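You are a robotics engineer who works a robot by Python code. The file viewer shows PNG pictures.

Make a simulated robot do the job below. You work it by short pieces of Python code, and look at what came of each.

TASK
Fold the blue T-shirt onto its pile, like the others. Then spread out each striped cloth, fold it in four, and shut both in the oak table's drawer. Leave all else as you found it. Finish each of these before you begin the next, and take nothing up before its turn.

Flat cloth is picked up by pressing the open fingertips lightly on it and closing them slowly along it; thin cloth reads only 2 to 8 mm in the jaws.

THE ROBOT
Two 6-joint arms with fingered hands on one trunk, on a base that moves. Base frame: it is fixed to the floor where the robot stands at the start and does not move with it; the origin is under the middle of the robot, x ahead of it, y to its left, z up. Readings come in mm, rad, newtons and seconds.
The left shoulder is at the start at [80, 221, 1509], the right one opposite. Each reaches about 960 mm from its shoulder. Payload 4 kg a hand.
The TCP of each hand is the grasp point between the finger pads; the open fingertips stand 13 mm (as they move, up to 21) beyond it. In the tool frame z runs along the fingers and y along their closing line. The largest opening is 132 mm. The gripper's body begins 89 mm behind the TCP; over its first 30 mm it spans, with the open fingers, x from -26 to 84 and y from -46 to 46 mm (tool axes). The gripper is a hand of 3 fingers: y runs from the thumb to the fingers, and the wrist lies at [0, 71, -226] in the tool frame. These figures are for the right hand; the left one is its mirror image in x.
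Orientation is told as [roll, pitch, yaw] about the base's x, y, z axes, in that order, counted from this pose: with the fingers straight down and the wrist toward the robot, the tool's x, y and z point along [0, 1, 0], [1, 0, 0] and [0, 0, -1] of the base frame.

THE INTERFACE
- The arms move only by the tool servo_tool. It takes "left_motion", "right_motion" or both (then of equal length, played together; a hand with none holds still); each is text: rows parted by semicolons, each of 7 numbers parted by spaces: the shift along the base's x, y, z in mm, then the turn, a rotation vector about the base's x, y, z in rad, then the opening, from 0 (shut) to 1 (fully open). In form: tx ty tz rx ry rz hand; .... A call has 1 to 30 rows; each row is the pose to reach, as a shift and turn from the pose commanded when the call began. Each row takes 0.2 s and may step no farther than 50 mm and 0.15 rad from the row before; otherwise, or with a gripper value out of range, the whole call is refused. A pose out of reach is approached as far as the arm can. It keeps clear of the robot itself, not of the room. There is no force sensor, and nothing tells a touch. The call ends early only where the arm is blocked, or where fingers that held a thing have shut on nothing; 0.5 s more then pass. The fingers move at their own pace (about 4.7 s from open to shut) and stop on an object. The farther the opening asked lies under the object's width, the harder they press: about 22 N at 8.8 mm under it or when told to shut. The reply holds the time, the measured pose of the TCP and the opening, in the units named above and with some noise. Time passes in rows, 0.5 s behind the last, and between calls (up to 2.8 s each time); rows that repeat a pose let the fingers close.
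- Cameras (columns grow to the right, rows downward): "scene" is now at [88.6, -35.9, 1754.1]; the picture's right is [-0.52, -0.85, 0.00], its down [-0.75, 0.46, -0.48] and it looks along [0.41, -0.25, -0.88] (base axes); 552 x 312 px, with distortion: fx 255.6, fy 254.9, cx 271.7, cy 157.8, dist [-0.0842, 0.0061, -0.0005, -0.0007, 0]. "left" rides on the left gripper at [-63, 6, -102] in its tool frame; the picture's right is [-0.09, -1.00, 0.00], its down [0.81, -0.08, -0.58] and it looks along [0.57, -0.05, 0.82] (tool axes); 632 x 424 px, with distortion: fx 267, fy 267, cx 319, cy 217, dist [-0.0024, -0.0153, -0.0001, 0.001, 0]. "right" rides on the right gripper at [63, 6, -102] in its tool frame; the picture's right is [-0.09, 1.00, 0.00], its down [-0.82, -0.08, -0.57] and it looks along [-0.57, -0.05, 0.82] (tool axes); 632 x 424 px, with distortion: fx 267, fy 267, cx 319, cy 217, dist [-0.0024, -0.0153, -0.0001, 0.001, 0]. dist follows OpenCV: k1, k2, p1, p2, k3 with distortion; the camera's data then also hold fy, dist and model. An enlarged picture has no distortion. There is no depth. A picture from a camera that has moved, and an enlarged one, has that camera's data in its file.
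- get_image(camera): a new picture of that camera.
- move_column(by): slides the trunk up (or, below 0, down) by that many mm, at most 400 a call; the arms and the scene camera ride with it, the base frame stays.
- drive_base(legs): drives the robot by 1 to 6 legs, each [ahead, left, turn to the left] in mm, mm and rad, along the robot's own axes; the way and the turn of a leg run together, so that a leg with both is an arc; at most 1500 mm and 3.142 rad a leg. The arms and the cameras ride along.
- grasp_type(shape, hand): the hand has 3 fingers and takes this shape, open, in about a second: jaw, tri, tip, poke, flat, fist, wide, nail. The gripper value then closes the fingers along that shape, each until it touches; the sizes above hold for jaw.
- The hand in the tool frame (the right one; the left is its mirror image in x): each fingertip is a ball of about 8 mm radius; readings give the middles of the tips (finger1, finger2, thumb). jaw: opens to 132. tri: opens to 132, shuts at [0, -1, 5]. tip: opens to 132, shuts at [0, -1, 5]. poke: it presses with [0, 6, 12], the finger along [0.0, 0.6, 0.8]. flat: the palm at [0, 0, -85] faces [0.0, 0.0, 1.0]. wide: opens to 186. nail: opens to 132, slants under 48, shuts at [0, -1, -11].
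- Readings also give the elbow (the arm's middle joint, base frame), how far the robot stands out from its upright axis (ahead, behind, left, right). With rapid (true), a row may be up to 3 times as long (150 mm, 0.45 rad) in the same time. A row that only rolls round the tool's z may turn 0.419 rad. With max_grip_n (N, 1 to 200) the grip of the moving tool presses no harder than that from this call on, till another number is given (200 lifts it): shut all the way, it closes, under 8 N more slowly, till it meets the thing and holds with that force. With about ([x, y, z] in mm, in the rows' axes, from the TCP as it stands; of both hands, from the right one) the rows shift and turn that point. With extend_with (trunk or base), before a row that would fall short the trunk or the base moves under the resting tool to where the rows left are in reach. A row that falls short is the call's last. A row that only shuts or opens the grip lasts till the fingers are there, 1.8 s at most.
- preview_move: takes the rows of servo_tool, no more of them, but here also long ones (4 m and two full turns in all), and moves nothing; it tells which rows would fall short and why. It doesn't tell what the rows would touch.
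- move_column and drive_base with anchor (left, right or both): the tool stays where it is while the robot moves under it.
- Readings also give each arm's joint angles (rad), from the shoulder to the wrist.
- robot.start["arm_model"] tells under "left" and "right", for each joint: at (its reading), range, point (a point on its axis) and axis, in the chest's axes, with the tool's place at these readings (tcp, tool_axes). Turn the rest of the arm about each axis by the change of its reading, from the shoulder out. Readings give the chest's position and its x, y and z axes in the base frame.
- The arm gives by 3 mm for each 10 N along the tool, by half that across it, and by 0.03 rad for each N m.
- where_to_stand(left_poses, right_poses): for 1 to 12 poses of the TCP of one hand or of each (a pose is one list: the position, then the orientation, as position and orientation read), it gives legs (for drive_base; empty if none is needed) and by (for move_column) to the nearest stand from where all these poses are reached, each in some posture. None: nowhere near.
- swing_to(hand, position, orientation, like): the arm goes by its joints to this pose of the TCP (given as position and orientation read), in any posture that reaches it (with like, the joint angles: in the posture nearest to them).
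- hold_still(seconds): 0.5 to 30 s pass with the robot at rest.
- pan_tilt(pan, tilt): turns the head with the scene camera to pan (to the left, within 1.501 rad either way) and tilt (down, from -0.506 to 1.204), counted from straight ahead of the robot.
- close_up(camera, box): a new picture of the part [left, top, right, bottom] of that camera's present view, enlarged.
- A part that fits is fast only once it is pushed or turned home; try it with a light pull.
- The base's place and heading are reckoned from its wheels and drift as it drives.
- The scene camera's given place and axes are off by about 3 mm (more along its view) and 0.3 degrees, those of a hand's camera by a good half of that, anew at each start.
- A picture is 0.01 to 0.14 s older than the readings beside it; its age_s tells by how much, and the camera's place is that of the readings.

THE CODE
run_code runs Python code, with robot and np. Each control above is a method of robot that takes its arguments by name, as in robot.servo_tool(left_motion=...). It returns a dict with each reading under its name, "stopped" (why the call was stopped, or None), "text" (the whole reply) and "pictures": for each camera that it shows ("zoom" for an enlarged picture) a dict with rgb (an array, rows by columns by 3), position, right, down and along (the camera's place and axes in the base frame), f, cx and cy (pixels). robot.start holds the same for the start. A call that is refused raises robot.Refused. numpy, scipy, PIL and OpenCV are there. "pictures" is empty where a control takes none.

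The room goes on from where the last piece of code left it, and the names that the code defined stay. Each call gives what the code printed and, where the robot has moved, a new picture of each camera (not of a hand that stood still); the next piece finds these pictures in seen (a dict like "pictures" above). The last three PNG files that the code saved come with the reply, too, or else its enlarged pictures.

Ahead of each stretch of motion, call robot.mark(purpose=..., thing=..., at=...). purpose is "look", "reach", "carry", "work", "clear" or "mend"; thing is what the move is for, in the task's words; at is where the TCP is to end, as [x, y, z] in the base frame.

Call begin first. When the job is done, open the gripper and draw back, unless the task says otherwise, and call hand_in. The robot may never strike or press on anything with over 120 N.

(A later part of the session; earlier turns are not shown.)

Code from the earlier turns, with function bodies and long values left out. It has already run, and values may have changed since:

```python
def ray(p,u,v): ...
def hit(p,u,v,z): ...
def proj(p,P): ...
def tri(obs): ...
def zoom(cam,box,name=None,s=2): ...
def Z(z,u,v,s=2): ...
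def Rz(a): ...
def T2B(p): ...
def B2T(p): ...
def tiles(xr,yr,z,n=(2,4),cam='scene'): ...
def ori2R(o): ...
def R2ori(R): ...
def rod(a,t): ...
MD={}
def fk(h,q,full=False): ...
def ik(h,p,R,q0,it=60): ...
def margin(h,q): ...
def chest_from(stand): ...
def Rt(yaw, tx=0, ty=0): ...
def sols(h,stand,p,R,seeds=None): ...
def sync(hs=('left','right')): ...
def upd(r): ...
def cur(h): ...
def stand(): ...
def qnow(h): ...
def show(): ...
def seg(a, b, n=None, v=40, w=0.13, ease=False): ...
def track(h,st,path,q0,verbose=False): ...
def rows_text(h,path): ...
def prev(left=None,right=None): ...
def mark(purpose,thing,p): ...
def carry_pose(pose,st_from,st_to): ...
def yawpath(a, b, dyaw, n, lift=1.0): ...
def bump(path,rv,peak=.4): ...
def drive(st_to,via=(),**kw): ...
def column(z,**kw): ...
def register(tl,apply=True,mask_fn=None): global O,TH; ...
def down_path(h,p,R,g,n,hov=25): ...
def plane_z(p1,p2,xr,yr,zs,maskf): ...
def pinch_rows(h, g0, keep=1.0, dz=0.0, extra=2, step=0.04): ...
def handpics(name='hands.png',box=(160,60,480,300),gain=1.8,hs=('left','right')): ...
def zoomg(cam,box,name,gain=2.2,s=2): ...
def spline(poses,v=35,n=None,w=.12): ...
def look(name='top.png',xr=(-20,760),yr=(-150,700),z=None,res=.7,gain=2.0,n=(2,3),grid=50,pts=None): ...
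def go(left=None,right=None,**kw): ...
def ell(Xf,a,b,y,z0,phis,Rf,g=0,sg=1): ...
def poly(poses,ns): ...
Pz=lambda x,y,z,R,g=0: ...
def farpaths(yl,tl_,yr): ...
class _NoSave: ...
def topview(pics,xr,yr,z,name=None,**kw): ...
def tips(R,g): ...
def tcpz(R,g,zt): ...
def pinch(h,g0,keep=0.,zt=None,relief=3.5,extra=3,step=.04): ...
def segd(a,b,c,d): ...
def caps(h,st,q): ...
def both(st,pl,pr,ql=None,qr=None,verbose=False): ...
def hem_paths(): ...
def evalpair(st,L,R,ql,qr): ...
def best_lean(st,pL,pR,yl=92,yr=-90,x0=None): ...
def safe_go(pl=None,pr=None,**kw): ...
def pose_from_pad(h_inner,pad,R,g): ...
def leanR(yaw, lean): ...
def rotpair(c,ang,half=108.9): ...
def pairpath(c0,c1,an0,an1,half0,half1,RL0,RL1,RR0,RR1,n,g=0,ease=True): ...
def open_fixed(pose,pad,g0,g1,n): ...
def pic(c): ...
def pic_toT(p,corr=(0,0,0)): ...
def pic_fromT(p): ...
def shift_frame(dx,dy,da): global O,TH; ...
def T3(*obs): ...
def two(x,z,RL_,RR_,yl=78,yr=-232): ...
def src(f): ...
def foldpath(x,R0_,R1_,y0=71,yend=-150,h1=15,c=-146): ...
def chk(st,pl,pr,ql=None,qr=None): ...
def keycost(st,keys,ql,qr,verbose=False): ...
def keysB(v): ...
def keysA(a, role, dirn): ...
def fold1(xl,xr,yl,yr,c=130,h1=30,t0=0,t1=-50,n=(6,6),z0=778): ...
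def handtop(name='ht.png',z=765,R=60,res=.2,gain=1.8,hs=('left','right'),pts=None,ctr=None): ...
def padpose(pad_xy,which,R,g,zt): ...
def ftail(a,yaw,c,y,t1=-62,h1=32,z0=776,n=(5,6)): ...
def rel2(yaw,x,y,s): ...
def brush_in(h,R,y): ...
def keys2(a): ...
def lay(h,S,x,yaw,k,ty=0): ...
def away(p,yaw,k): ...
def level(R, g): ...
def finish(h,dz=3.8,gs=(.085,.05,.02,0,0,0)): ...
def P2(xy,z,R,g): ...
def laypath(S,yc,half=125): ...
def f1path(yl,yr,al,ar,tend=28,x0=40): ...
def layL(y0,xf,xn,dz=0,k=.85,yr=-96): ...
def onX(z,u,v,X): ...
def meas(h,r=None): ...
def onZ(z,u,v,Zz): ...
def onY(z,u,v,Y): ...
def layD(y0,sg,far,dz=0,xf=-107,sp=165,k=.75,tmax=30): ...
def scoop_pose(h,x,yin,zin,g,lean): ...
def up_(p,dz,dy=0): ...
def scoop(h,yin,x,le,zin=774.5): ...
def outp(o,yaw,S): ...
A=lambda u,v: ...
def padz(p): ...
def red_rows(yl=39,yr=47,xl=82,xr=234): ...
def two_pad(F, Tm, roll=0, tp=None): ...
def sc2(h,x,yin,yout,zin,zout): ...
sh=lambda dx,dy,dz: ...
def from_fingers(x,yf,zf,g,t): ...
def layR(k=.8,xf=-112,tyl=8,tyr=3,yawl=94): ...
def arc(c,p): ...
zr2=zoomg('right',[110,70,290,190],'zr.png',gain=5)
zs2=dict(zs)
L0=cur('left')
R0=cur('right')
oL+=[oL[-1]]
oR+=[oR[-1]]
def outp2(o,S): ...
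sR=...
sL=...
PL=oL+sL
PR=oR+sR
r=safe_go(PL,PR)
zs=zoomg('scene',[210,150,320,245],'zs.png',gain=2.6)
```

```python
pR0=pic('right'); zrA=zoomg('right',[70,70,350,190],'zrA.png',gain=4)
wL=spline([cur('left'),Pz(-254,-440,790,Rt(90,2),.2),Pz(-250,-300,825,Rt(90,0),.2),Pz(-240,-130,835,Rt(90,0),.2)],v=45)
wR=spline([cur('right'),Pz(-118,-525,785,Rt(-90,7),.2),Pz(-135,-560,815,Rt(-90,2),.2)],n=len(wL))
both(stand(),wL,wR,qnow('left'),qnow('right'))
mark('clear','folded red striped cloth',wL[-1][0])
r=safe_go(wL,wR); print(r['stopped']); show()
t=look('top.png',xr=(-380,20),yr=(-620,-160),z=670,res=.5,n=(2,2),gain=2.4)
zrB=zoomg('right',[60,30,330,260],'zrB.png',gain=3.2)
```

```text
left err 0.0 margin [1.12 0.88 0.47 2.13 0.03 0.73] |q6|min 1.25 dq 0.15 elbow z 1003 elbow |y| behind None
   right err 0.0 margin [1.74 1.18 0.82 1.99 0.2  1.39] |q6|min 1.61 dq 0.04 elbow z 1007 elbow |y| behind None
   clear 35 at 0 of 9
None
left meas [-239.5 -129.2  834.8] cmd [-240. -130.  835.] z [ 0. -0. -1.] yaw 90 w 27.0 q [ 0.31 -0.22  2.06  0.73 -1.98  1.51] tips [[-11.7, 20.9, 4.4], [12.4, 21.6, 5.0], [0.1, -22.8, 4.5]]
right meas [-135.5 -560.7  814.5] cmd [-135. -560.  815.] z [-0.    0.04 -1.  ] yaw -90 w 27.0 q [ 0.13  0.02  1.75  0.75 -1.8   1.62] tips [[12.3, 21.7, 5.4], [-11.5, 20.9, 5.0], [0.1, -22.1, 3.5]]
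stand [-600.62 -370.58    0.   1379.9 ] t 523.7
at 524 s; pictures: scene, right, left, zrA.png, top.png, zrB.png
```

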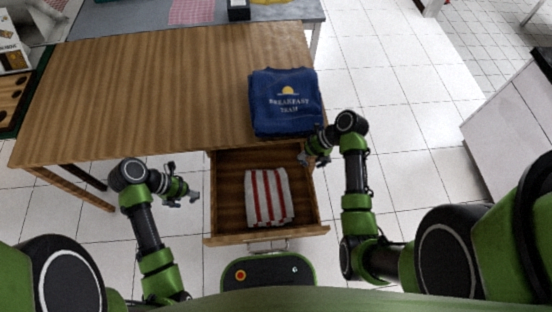

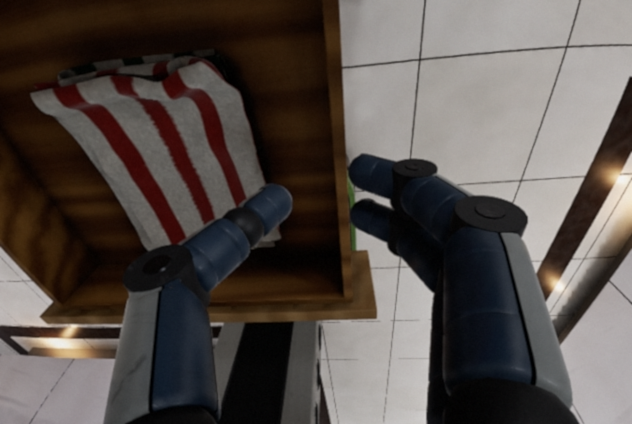

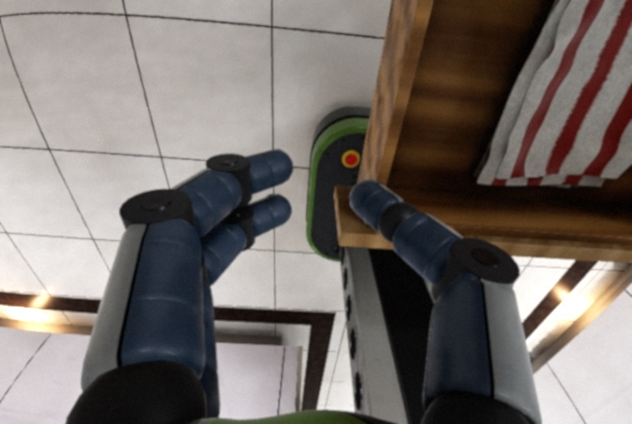

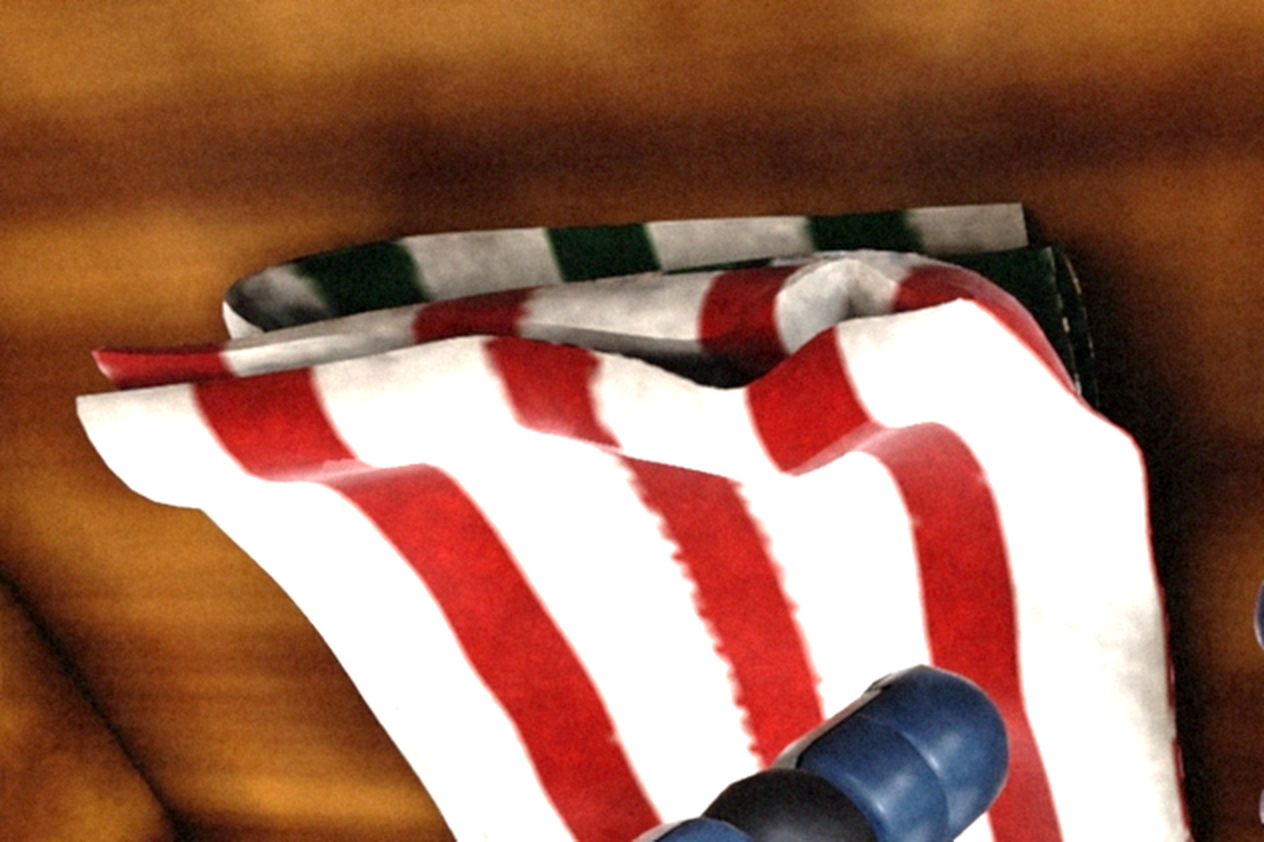

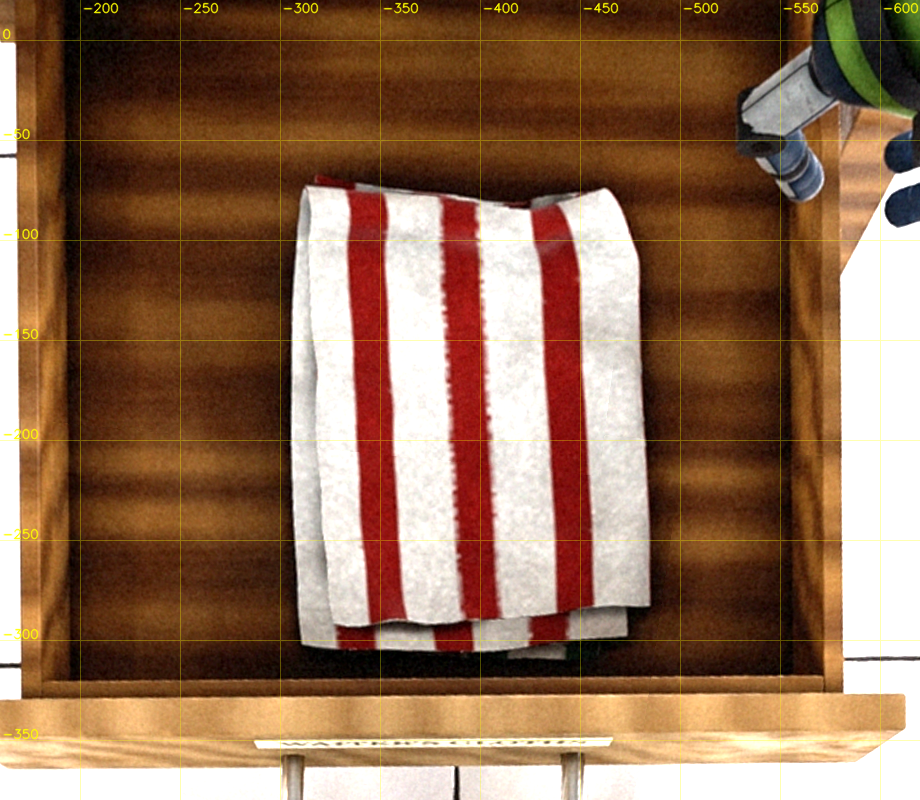

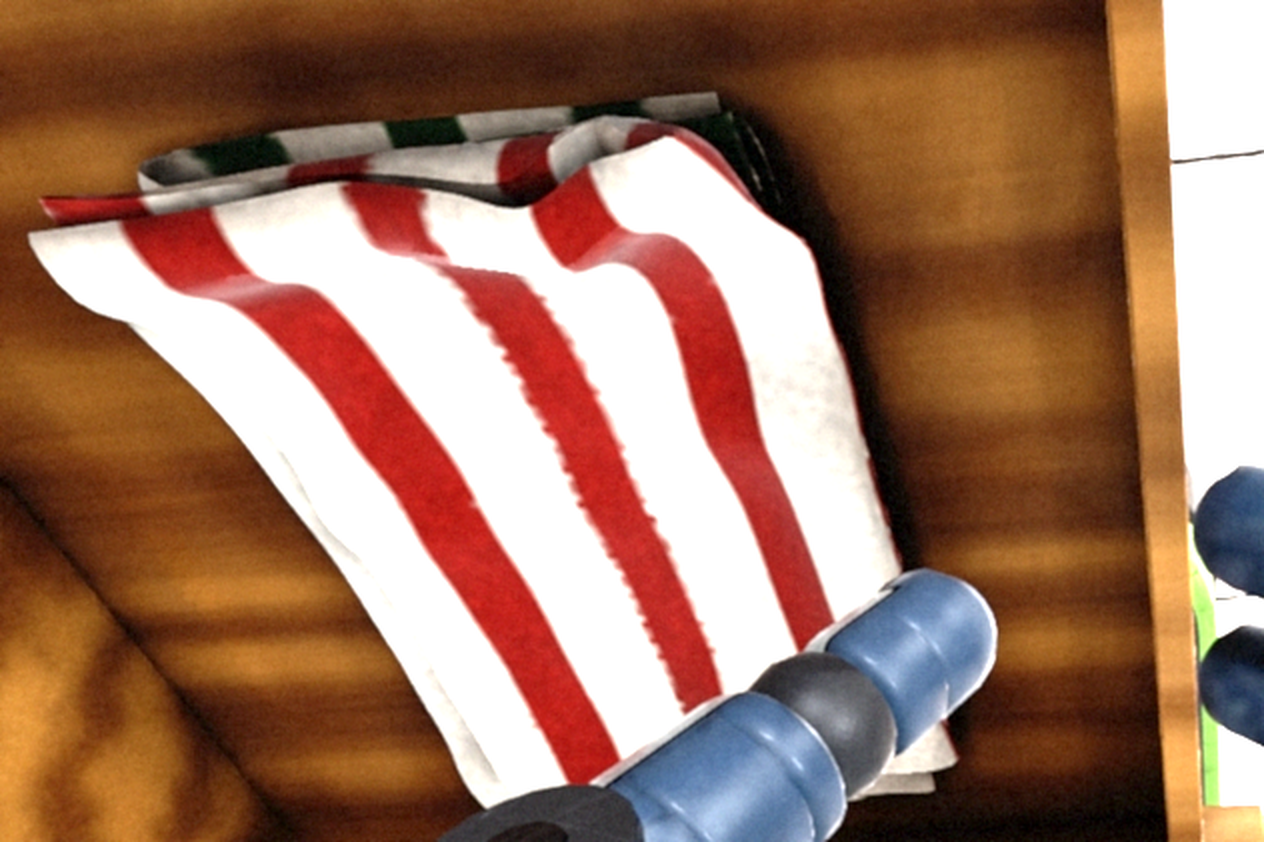

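```python
for nm,a,b in(('lower tube end',(93,352),(40,199)),('upper tube end',(78,398),(29,234)),('s1 l',(193,384),(121,222)),('s1 l top',(258,477),(182,290)),('s1 r top',(354,459),(250,277)),('s2 l',(486,337),(343,184)),('s3 l',(747,387),(533,206)),('s3 r',(835,326),(590,164)),('s3 top',(792,473),(575,269)),('s3 top r',(880,426),(622,230)),('spine corner',(964,299),(669,136)),('green spine',(224,297),(139,168)),('green low corner',(1022,204),(716,93)),('green top corner',(1054,247),(733,111))):
    print(nm,T3(Z(zrA,*a),Z(zrB,*b)))
zl=zoomg('left',[450,0,632,200],'zl.png',gain=3.5)
zs=zoomg('scene',[238,205,302,236],'zs.png',gain=3.0)
```

```text
lower tube end (array([ -81.7, -326.9,  693. ]), array([0.4, 0.4]))
upper tube end (array([ -88.1, -321. ,  694.7]), array([0.3, 0.3]))
s1 l (array([ -87.9, -338.9,  689.8]), array([0.4, 0.4]))
s1 l top (array([-102.4, -345.6,  692.5]), array([0.8, 0.8]))
s1 r top (array([-102.5, -356.2,  683.8]), array([0.3, 0.3]))
s2 l (array([ -86.1, -383.7,  675.5]), array([0.4, 0.4]))
s3 l (array([ -94.3, -429.6,  680. ]), array([0.4, 0.4]))
s3 r (array([ -87.7, -442.6,  672.4]), array([0.3, 0.3]))
s3 top (array([-108.7, -432.1,  677.2]), array([0.5, 0.5]))
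s3 top r (array([-100.7, -449.9,  681.3]), array([0.3, 0.3]))
spine corner (array([ -83.5, -466.3,  679.2]), array([0.2, 0.2]))
green spine (array([ -78.7, -332. ,  670.5]), array([0.4, 0.4]))
green low corner (array([ -77.3, -464.8,  639.9]), array([0.1, 0.1]))
green top corner (array([ -80.9, -474.8,  658.9]), array([0.1, 0.1]))
at 524 s; pictures: zl.png, zs.png
```

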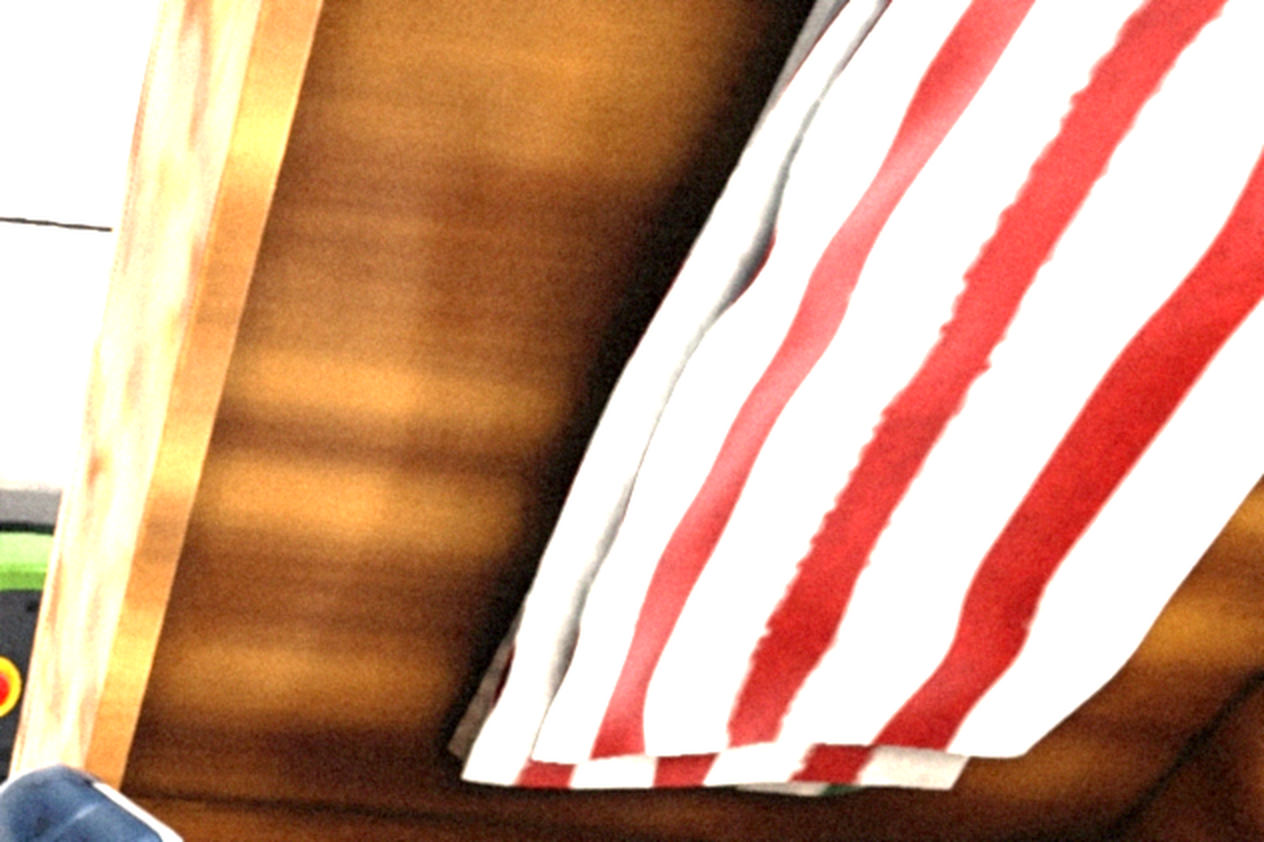

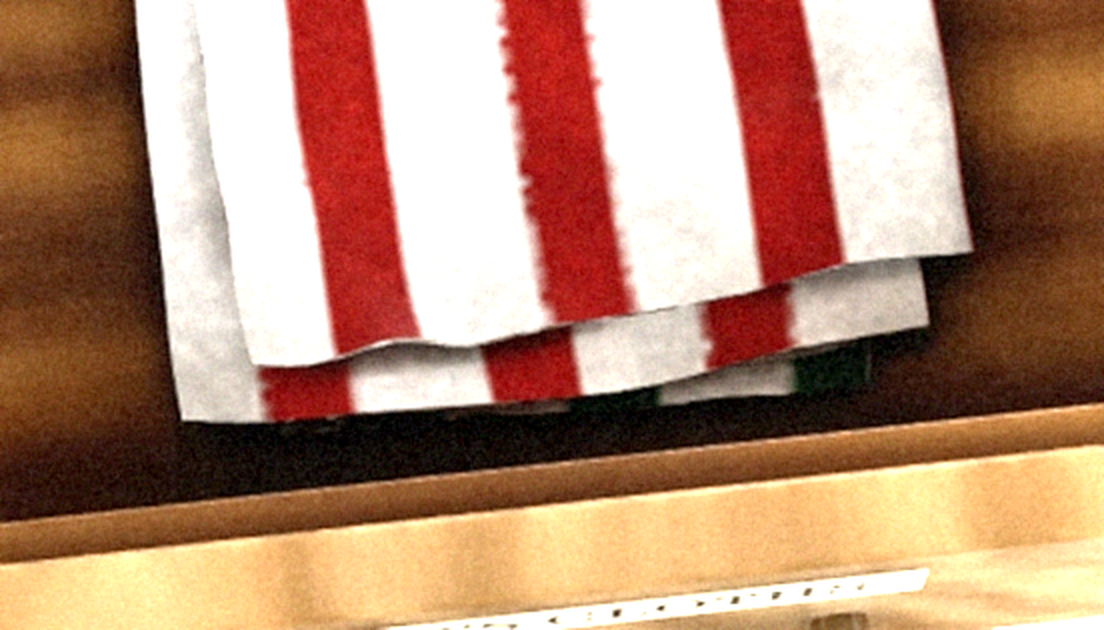

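```python
s=stand()
Rh=Rt(0,0,-78)
def plan_shut(st,bar=(-396,-382,663.5),d=None):
    d=np.array([st[0]-s[0],st[1]-s[1],st[3]-s[3]]) if d is None else d
    R0=(cur('right')[0]+d,cur('right')[1],.2); L0=(cur('left')[0]+d,cur('left')[1],.2)
    bx,by,bz=bar
    ap=spline([R0,Pz(-335,by,800,Rt(-50,0,-36),.3),Pz(bx-32,by,755,Rt(-14,0,-66),.3),Pz(bx-40,by,bz+22,Rt(-2,0,-76),.3),Pz(bx-28,by,bz+5,Rh,.3)],v=35,w=.125)
    gi=seg(ap[-1],Pz(bx+10,by,bz,Rh,.3),3)
    pu=seg(gi[-1],Pz(-20,by,bz,Rh,0),12)
    return L0,ap,gi,pu
for st in((-697,-170,0,1380),(-697,-170,0,1335),(-720,-170,0,1380),(-720,-170,0,1335),(-720,-200,0,1350)):
    L0,ap,gi,pu=plan_shut(st); P=ap+gi+pu; print(st,len(ap))
    both(st,[L0]*len(P),P,qnow('left'),qnow('right'))
```

```text
(-697, -170, 0, 1380) 18
   left err 0.0 margin [1.56 0.94 0.51 2.13 0.03 1.49] |q6|min 1.97 dq 0.0 elbow z 1006 elbow |y| behind None
   right err 133.3 margin [0.14 0.28 0.35 1.67 0.2  0.74] |q6|min 0.12 dq 3.36 elbow z 1004 elbow |y| behind 65
   clear 110 at 19 of 33
(-697, -170, 0, 1335) 18
   left err 0.0 margin [1.56 0.94 0.51 2.13 0.03 1.49] |q6|min 1.97 dq 0.0 elbow z 961 elbow |y| behind None
   right err 138.0 margin [0.13 0.21 0.28 1.89 0.15 0.82] |q6|min 0.29 dq 2.96 elbow z 959 elbow |y| behind 55
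   clear 80 at 19 of 33
(-720, -170, 0, 1380) 18
   left err 0.0 margin [1.56 0.94 0.51 2.13 0.03 1.49] |q6|min 1.97 dq 0.0 elbow z 1006 elbow |y| behind None
   right err 12.7 margin [1.28 0.32 0.09 0.33 0.2  0.49] |q6|min 0.02 dq 2.61 elbow z 1004 elbow |y| behind 156
   clear 290 at 14 of 33
(-720, -170, 0, 1335) 18
   left err 0.0 margin [1.56 0.94 0.51 2.13 0.03 1.49] |q6|min 1.97 dq 0.0 elbow z 961 elbow |y| behind None
   right err 0.0 margin [1.28 0.26 0.3  1.98 0.16 1.48] |q6|min 0.28 dq 1.08 elbow z 959 elbow |y| behind 152
   clear 290 at 7 of 33
(-720, -200, 0, 1350) 18
   left err 0.0 margin [1.56 0.94 0.51 2.13 0.03 1.49] |q6|min 1.97 dq 0.0 elbow z 976 elbow |y| behind None
   right err 0.0 margin [0.52 0.29 0.35 1.95 0.2  1.15] |q6|min 0.29 dq 0.62 elbow z 974 elbow |y| behind 209
   clear 284 at 10 of 33
at 524 s; pictures: none, as the robot has not moved
```

```python
def track(h,st,pa,q):
    c,Rc=chest_from(st); qs=[];err=0
    for p,R,g in pa:
        q,e1,e2=ik(h,Rc.T@(np.array(p)-c),Rc.T@R,q); qs.append(q); err=max(err,e1+300*e2)
    qs=np.array(qs); mm=np.minimum(qs-MD[h]['rg'][:,0],MD[h]['rg'][:,1]-qs).min()
    el=np.array([fk(h,q,True)[2][2] for q in qs]); bad=[abs(e[1]) for e in el if e[0]<-40]
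    return err,mm,np.abs(qs[:,4]).min(),np.abs(np.diff(qs,axis=0)).max(),(min(bad) if bad else 999),qs
res=[]
for sx in(-700,-730,-760,-790):
  for sy in(-60,-120,-180,-240,-300):
    for cz in(1300,1340,1380):
        st=(sx,sy,0,cz); L0,ap,gi,pu=plan_shut(st)
        e,mm,q5,dq,eb,qs=track('right',st,ap+gi+pu,qnow('right'))
        res.append((round(dq,2),st,round(e,1),round(mm,2),round(q5,2),round(eb)))
for r_ in sorted([r_ for r_ in res if r_[2]<1])[:25]: print(r_)
```

```text
(np.float64(0.17), (-730, -300, 0, 1300), np.float64(0.0), np.float64(0.21), np.float64(0.54), 292)
(np.float64(0.2), (-700, -300, 0, 1300), np.float64(0.0), np.float64(0.2), np.float64(0.59), 292)
(np.float64(0.2), (-700, -300, 0, 1340), np.float64(0.0), np.float64(0.2), np.float64(0.42), 273)
(np.float64(0.21), (-760, -300, 0, 1300), np.float64(0.0), np.float64(0.21), np.float64(0.46), 316)
(np.float64(0.24), (-760, -240, 0, 1300), np.float64(0.0), np.float64(0.18), np.float64(0.46), 245)
(np.float64(0.26), (-760, -120, 0, 1300), np.float64(0.0), np.float64(0.03), np.float64(0.46), 60)
(np.float64(0.26), (-730, -240, 0, 1300), np.float64(0.0), np.float64(0.18), np.float64(0.53), 242)
(np.float64(0.26), (-700, -60, 0, 1340), np.float64(0.0), np.float64(0.0), np.float64(0.41), 999)
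(np.float64(0.27), (-790, -180, 0, 1300), np.float64(0.0), np.float64(0.12), np.float64(0.36), 211)
(np.float64(0.27), (-730, -60, 0, 1340), np.float64(0.0), np.float64(0.02), np.float64(0.32), 999)
(np.float64(0.28), (-790, -120, 0, 1300), np.float64(0.0), np.float64(0.04), np.float64(0.35), 110)
(np.float64(0.28), (-730, -240, 0, 1340), np.float64(0.0), np.float64(0.2), np.float64(0.32), 232)
(np.float64(0.29), (-760, -180, 0, 1300), np.float64(0.0), np.float64(0.12), np.float64(0.43), 206)
(np.float64(0.29), (-700, -240, 0, 1300), np.float64(0.0), np.float64(0.13), np.float64(0.56), 237)
(np.float64(0.29), (-700, -240, 0, 1340), np.float64(0.0), np.float64(0.13), np.float64(0.4), 233)
(np.float64(0.3), (-730, -300, 0, 1340), np.float64(0.0), np.float64(0.22), np.float64(0.31), 293)
(np.float64(0.31), (-790, -240, 0, 1300), np.float64(0.0), np.float64(0.18), np.float64(0.33), 247)
(np.float64(0.34), (-730, -120, 0, 1300), np.float64(0.0), np.float64(0.02), np.float64(0.52), 3)
(np.float64(0.35), (-730, -120, 0, 1340), np.float64(0.0), np.float64(0.11), np.float64(0.32), 15)
(np.float64(0.38), (-700, -120, 0, 1300), np.float64(0.0), np.float64(0.02), np.float64(0.53), 8)
(np.float64(0.38), (-700, -120, 0, 1340), np.float64(0.0), np.float64(0.03), np.float64(0.39), 1)
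(np.float64(0.72), (-730, -180, 0, 1300), np.float64(0.0), np.float64(0.11), np.float64(0.42), 199)
(np.float64(0.75), (-700, -120, 0, 1380), np.float64(0.4), np.float64(0.03), np.float64(0.08), 46)
(np.float64(0.8), (-730, -180, 0, 1340), np.float64(0.0), np.float64(0.17), np.float64(0.32), 199)
at 524 s; pictures: none, as the robot has not moved
```

```python
def appr(R0,by=-382):
    return spline([R0,Pz(-345,(R0[0][1]+by)/2,815,Rt(-50,0,-36),.28),Pz(-420,by-12,792,Rt(-14,0,-66),.28),Pz(-436,by,752,Rh,.28)],v=35,w=.125)
st=(-725,-305,0,1380); d=np.array([st[0]-s[0],st[1]-s[1],0])
ap=appr((cur('right')[0]+d,cur('right')[1],.2))
e,mm,q5,dq,eb,qs=track('right',st,ap,qnow('right')); print(len(ap),e,mm,q5,dq,eb)
a0=up_(ap[-1],-80); gi=seg(a0,Pz(-386,-382,663.5,Rh,.28),3); pu=seg(gi[-1],Pz(-20,-382,663.5,Rh,0),12)
e2=track('right',(st[0],st[1],0,1300),[a0]+gi+pu,qs[-1]); print(e2[:5])
if e<1 and e2[0]<1 and min(q5,e2[2])>.3:
    mark('reach',"oak table's drawer handle",(-386,-382,663.5))
    r=drive(st[:3]); print(r['stopped'])
    ap=appr(cur('right'))
    r=safe_go(None,ap); print(r['stopped']); show()
    zr=zoomg('right',[100,60,540,360],'zr.png',gain=2.4)
    zs=zoomg('scene',[230,170,340,240],'zs.png',gain=2.2)
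```

```text
18 0.03274687764216047 0.21640428420648572 1.009776453649367 0.16971729776954114 239.12643742115293
(np.float64(0.030837618470158763), np.float64(0.33052093420067785), np.float64(0.5463934850964439), np.float64(0.17207824920820003), 999)
legs [[-124.331, 65.677, -0.001]]
None
None
left meas [-363.8  -62.9  834.7] cmd [-362.7  -63.   834.3] z [ 0.  0. -1.] yaw 90 w 27.0 q [ 0.31 -0.22  2.06  0.73 -1.98  1.51] tips [[-11.7, 20.9, 4.4], [12.4, 21.6, 5.0], [0.1, -22.8, 4.5]]
right meas [-437.  -381.5  752.7] cmd [-436. -382.  752.] z [ 0.98  0.   -0.21] yaw 0 w 36.6 q [-1.55 -0.53  1.7  -0.71 -1.25  1.81] tips [[12.5, 25.6, 4.8], [-11.9, 25.6, 4.5], [-0.2, -26.8, 4.5]]
stand [-726.  -304.3    0.  1379.9] t 530.0
at 530 s; pictures: scene, right, left, zr.png, zs.png
```

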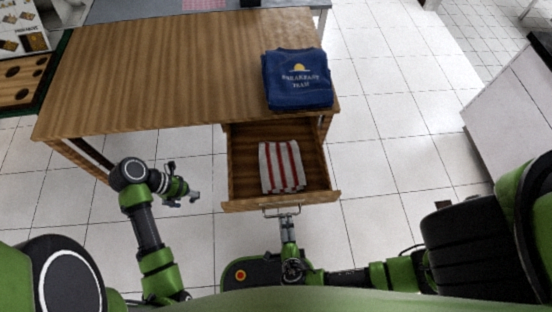

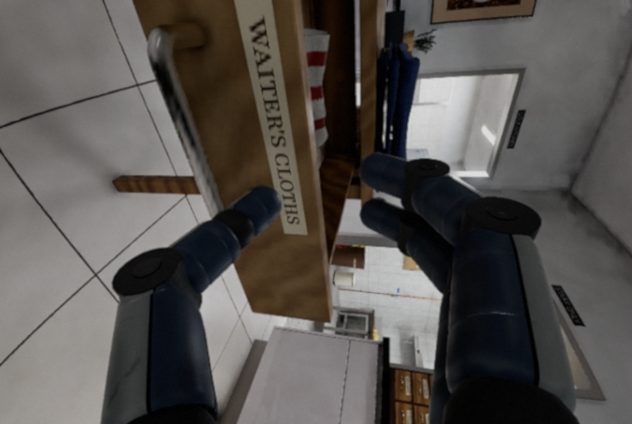

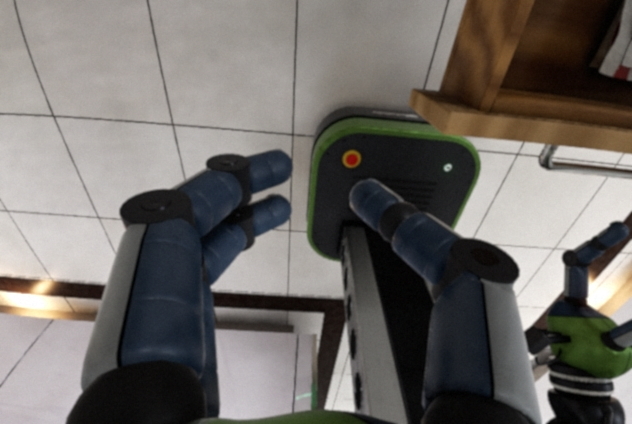

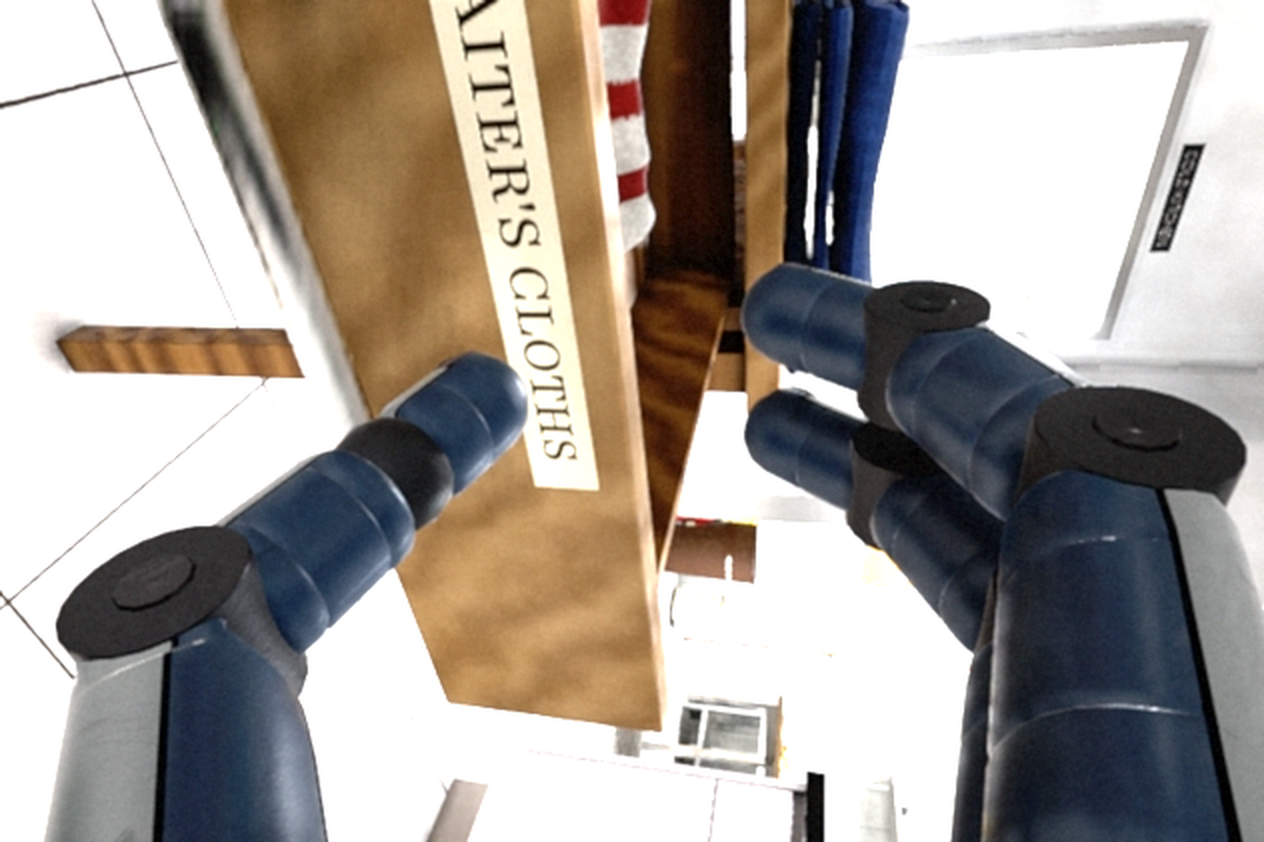

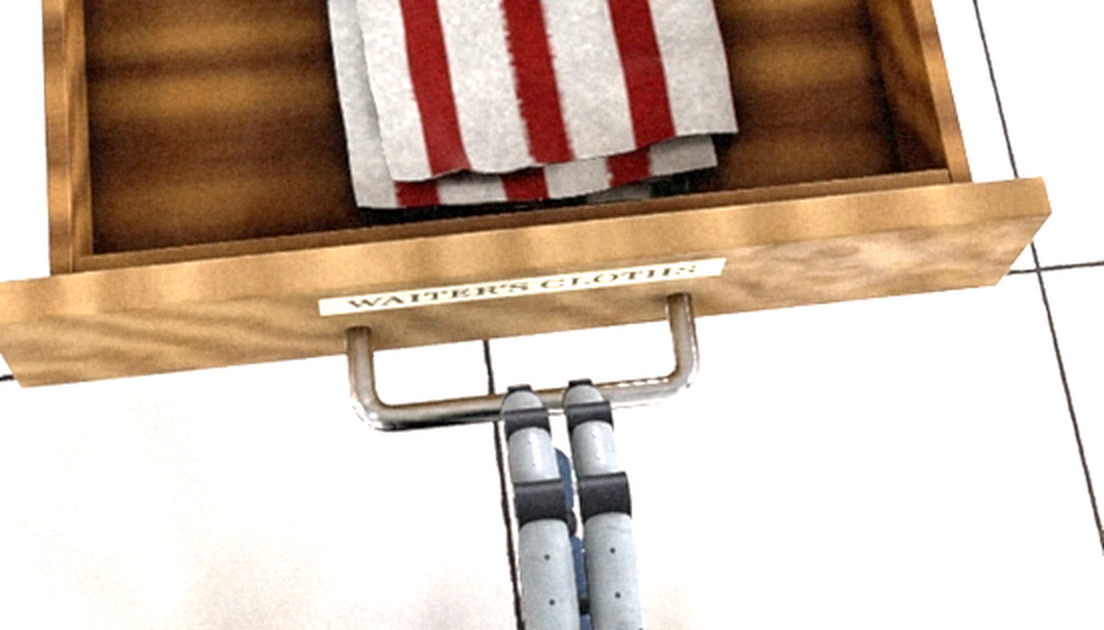

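```python
zr=zoomg('right',[120,10,260,130],'zr.png',gain=2.4)
zl=zoomg('left',[520,115,632,195],'zl.png',gain=2.0)
```

```text
at 530 s; pictures: zr.png, zl.png
```

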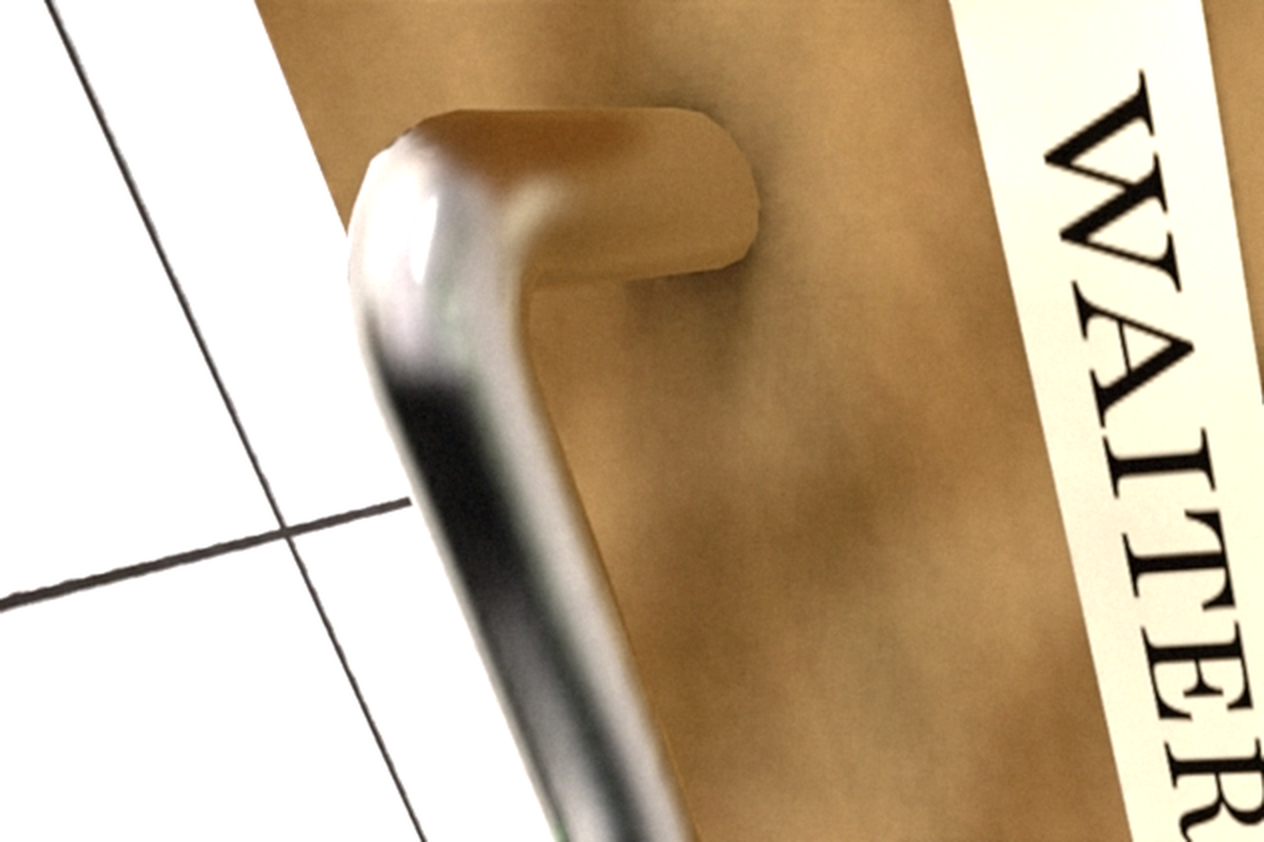

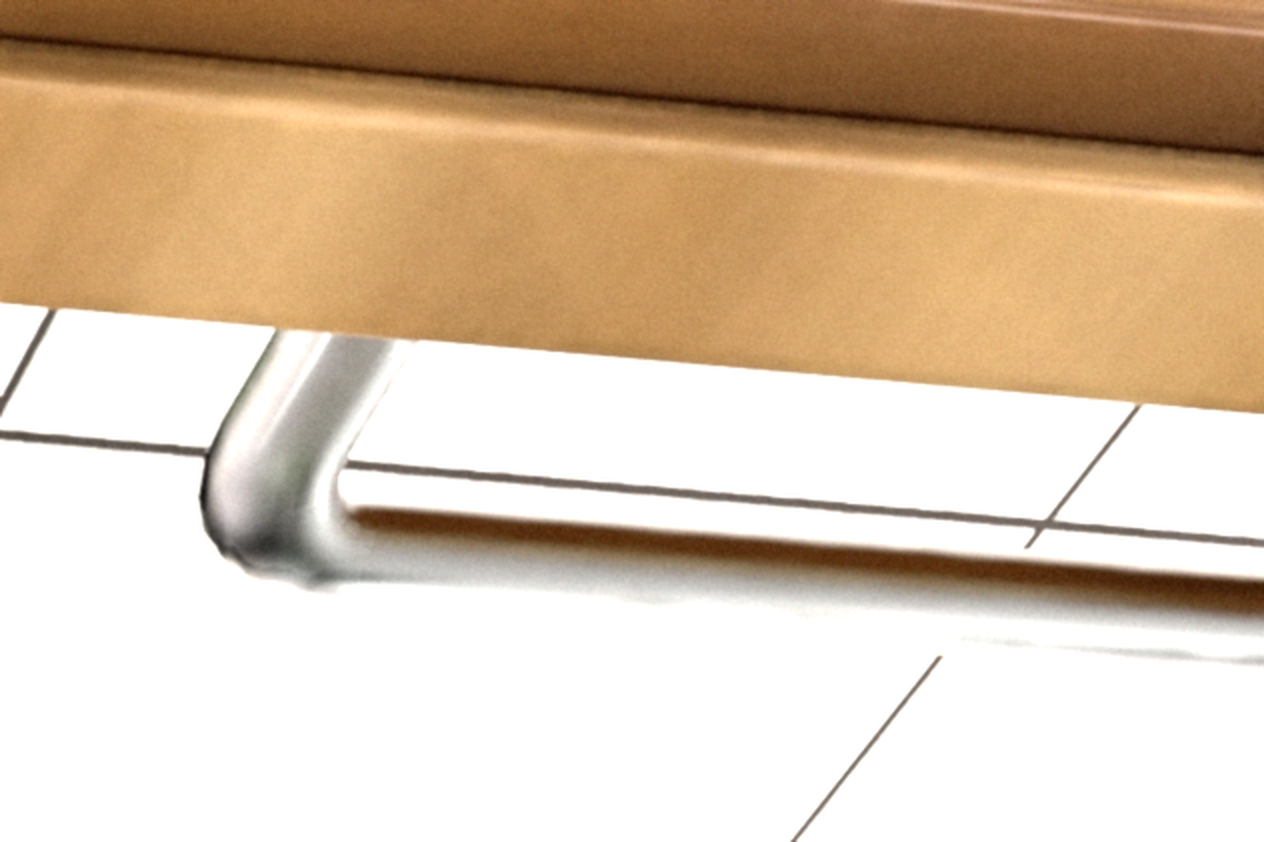

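```python
def plane(z,p1,p2):
    o,d1=ray(*Z(z,*p1)); _,d2=ray(*Z(z,*p2)); oT=B2T(o); n=np.cross(B2T(o+d1)-oT,B2T(o+d2)-oT); n/=np.linalg.norm(n); return n,n@oT
n1,c1=plane(zr,(487,480),(628,840)); n2,c2=plane(zl,(450,552),(1200,613))
for Y in(-320,-382,-440):
    print(Y,np.linalg.solve(np.array([[n1[0],n1[2]],[n2[0],n2[2]]]),[c1-n1[1]*Y,c2-n2[1]*Y]).round(1))
print('post foot',onZ(zr,690,190,666),'bend',T3(Z(zr,450,230),Z(zl,275,515)))
```

```text
-320 [-397.4  666.1]
-382 [-396.6  666.8]
-440 [-395.8  667.3]
post foot [-357.7 -313.3  666. ] bend (array([-394.2, -314.4,  667.8]), array([0.8, 0.8]))
at 530 s; pictures: none, as the robot has not moved
```

```python
r=column(1300); print(r['stopped'])
c=cur('right'); print(c[0].round(1))
xs=[-424,-408,-394,-383,-374,-361,-342,-317,-287,-255,-223,-191,-159,-128,-100,-76,-56,-42,-33,-28]
zz=[667,664.5]+[664]*(len(xs)-2)
P=[Pz(x,-382,z,Rh,.28) for x,z in zip(xs,zz)]
print(track('right',stand(),P,qnow('right'))[:5])
mark('work',"oak table's drawer",(-15,-382,664))
r=safe_go(None,P); print(r['stopped']); show()
zr=zoomg('right',[100,20,560,400],'zr.png',gain=2.4)
zs=zoomg('scene',[205,95,355,180],'zs.png',gain=2.2)
```

```text
None
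[-437.  -382.2  673. ]
(np.float64(0.03829714495580634), np.float64(0.42141252569341336), np.float64(0.5594720657978112), np.float64(0.12431859930502864), 999)
None
left meas [-363.5  -62.6  754.8] cmd [-363.5  -63.1  755.1] z [ 0.  0. -1.] yaw 90 w 27.0 q [ 0.31 -0.22  2.06  0.73 -1.97  1.51] tips [[-11.7, 20.9, 4.4], [12.4, 21.6, 5.0], [0.1, -22.8, 4.5]]
right meas [ -30.3 -381.9  663. ] cmd [ -28. -382.  664.] z [ 0.98  0.   -0.2 ] yaw 0 w 37.4 q [-0.33  0.26  0.91 -0.39 -0.56  0.6 ] tips [[12.5, 25.6, 4.8], [-12.4, 26.7, 4.2], [-0.2, -26.8, 4.5]]
stand [-725.41 -303.63    0.   1300.5 ] t 536.1
at 536 s; pictures: scene, right, left, zr.png, zs.png
```

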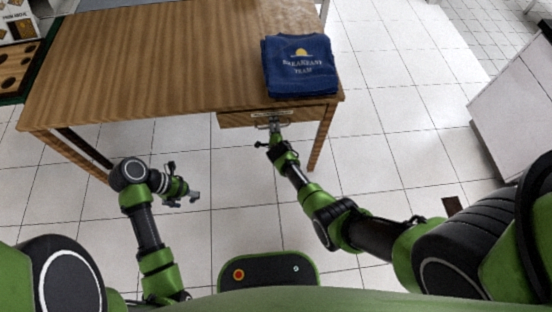

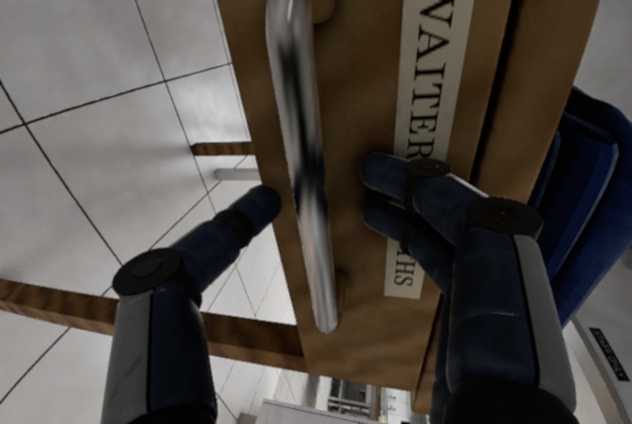

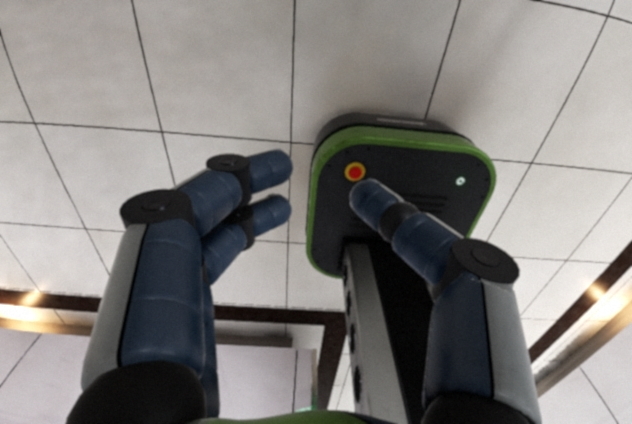

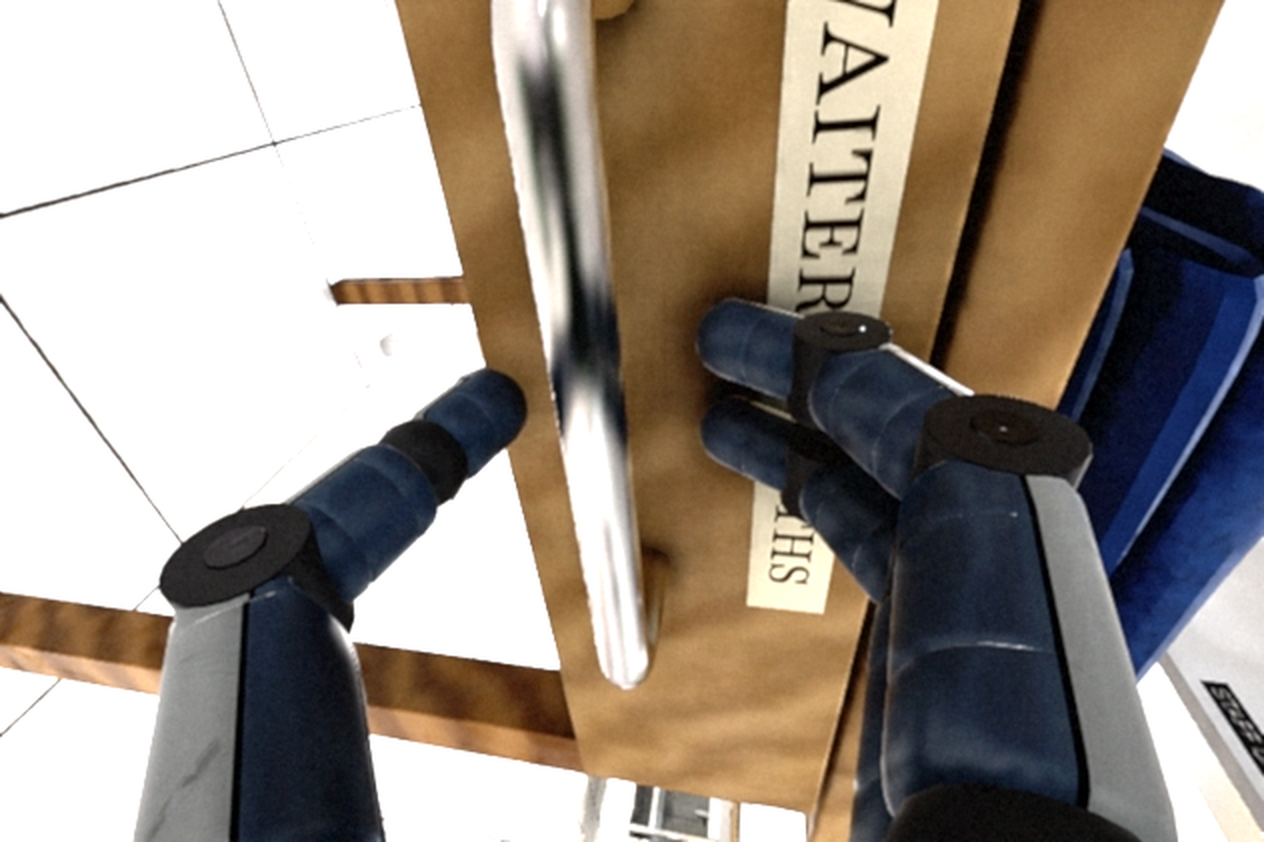

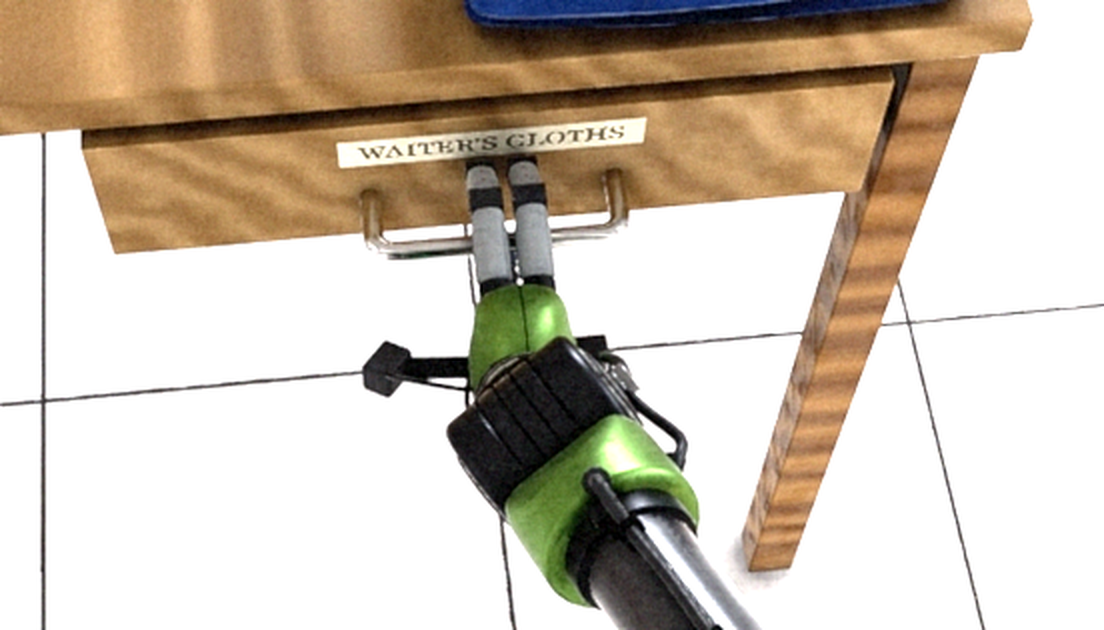

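```python
P=[Pz(x,-382,664,Rh,.28) for x in(-23,-18.5,-14.5,-11,-9)]
r=safe_go(None,P); print(r['stopped']); show()
zs=zoomg('scene',[205,95,355,180],'zs.png',gain=2.2)
```

```text
None
left meas [-365.2  -62.6  755.3] cmd [-363.5  -63.1  755.1] z [ 0.  0. -1.] yaw 90 w 27.0 q [ 0.31 -0.21  2.06  0.73 -1.97  1.51] tips [[-11.7, 20.9, 4.4], [12.4, 21.6, 5.0], [0.1, -22.8, 4.5]]
right meas [ -18.  -382.2  664.8] cmd [  -9. -382.  664.] z [ 0.98  0.   -0.19] yaw 0 w 37.7 q [-0.32  0.31  0.82 -0.41 -0.52  0.61] tips [[12.6, 25.5, 3.3], [-11.1, 25.6, 3.8], [-0.2, -26.8, 4.5]]
stand [-728.73 -303.65    0.   1300.5 ] t 537.7
at 538 s; pictures: scene, right, zs.png
```

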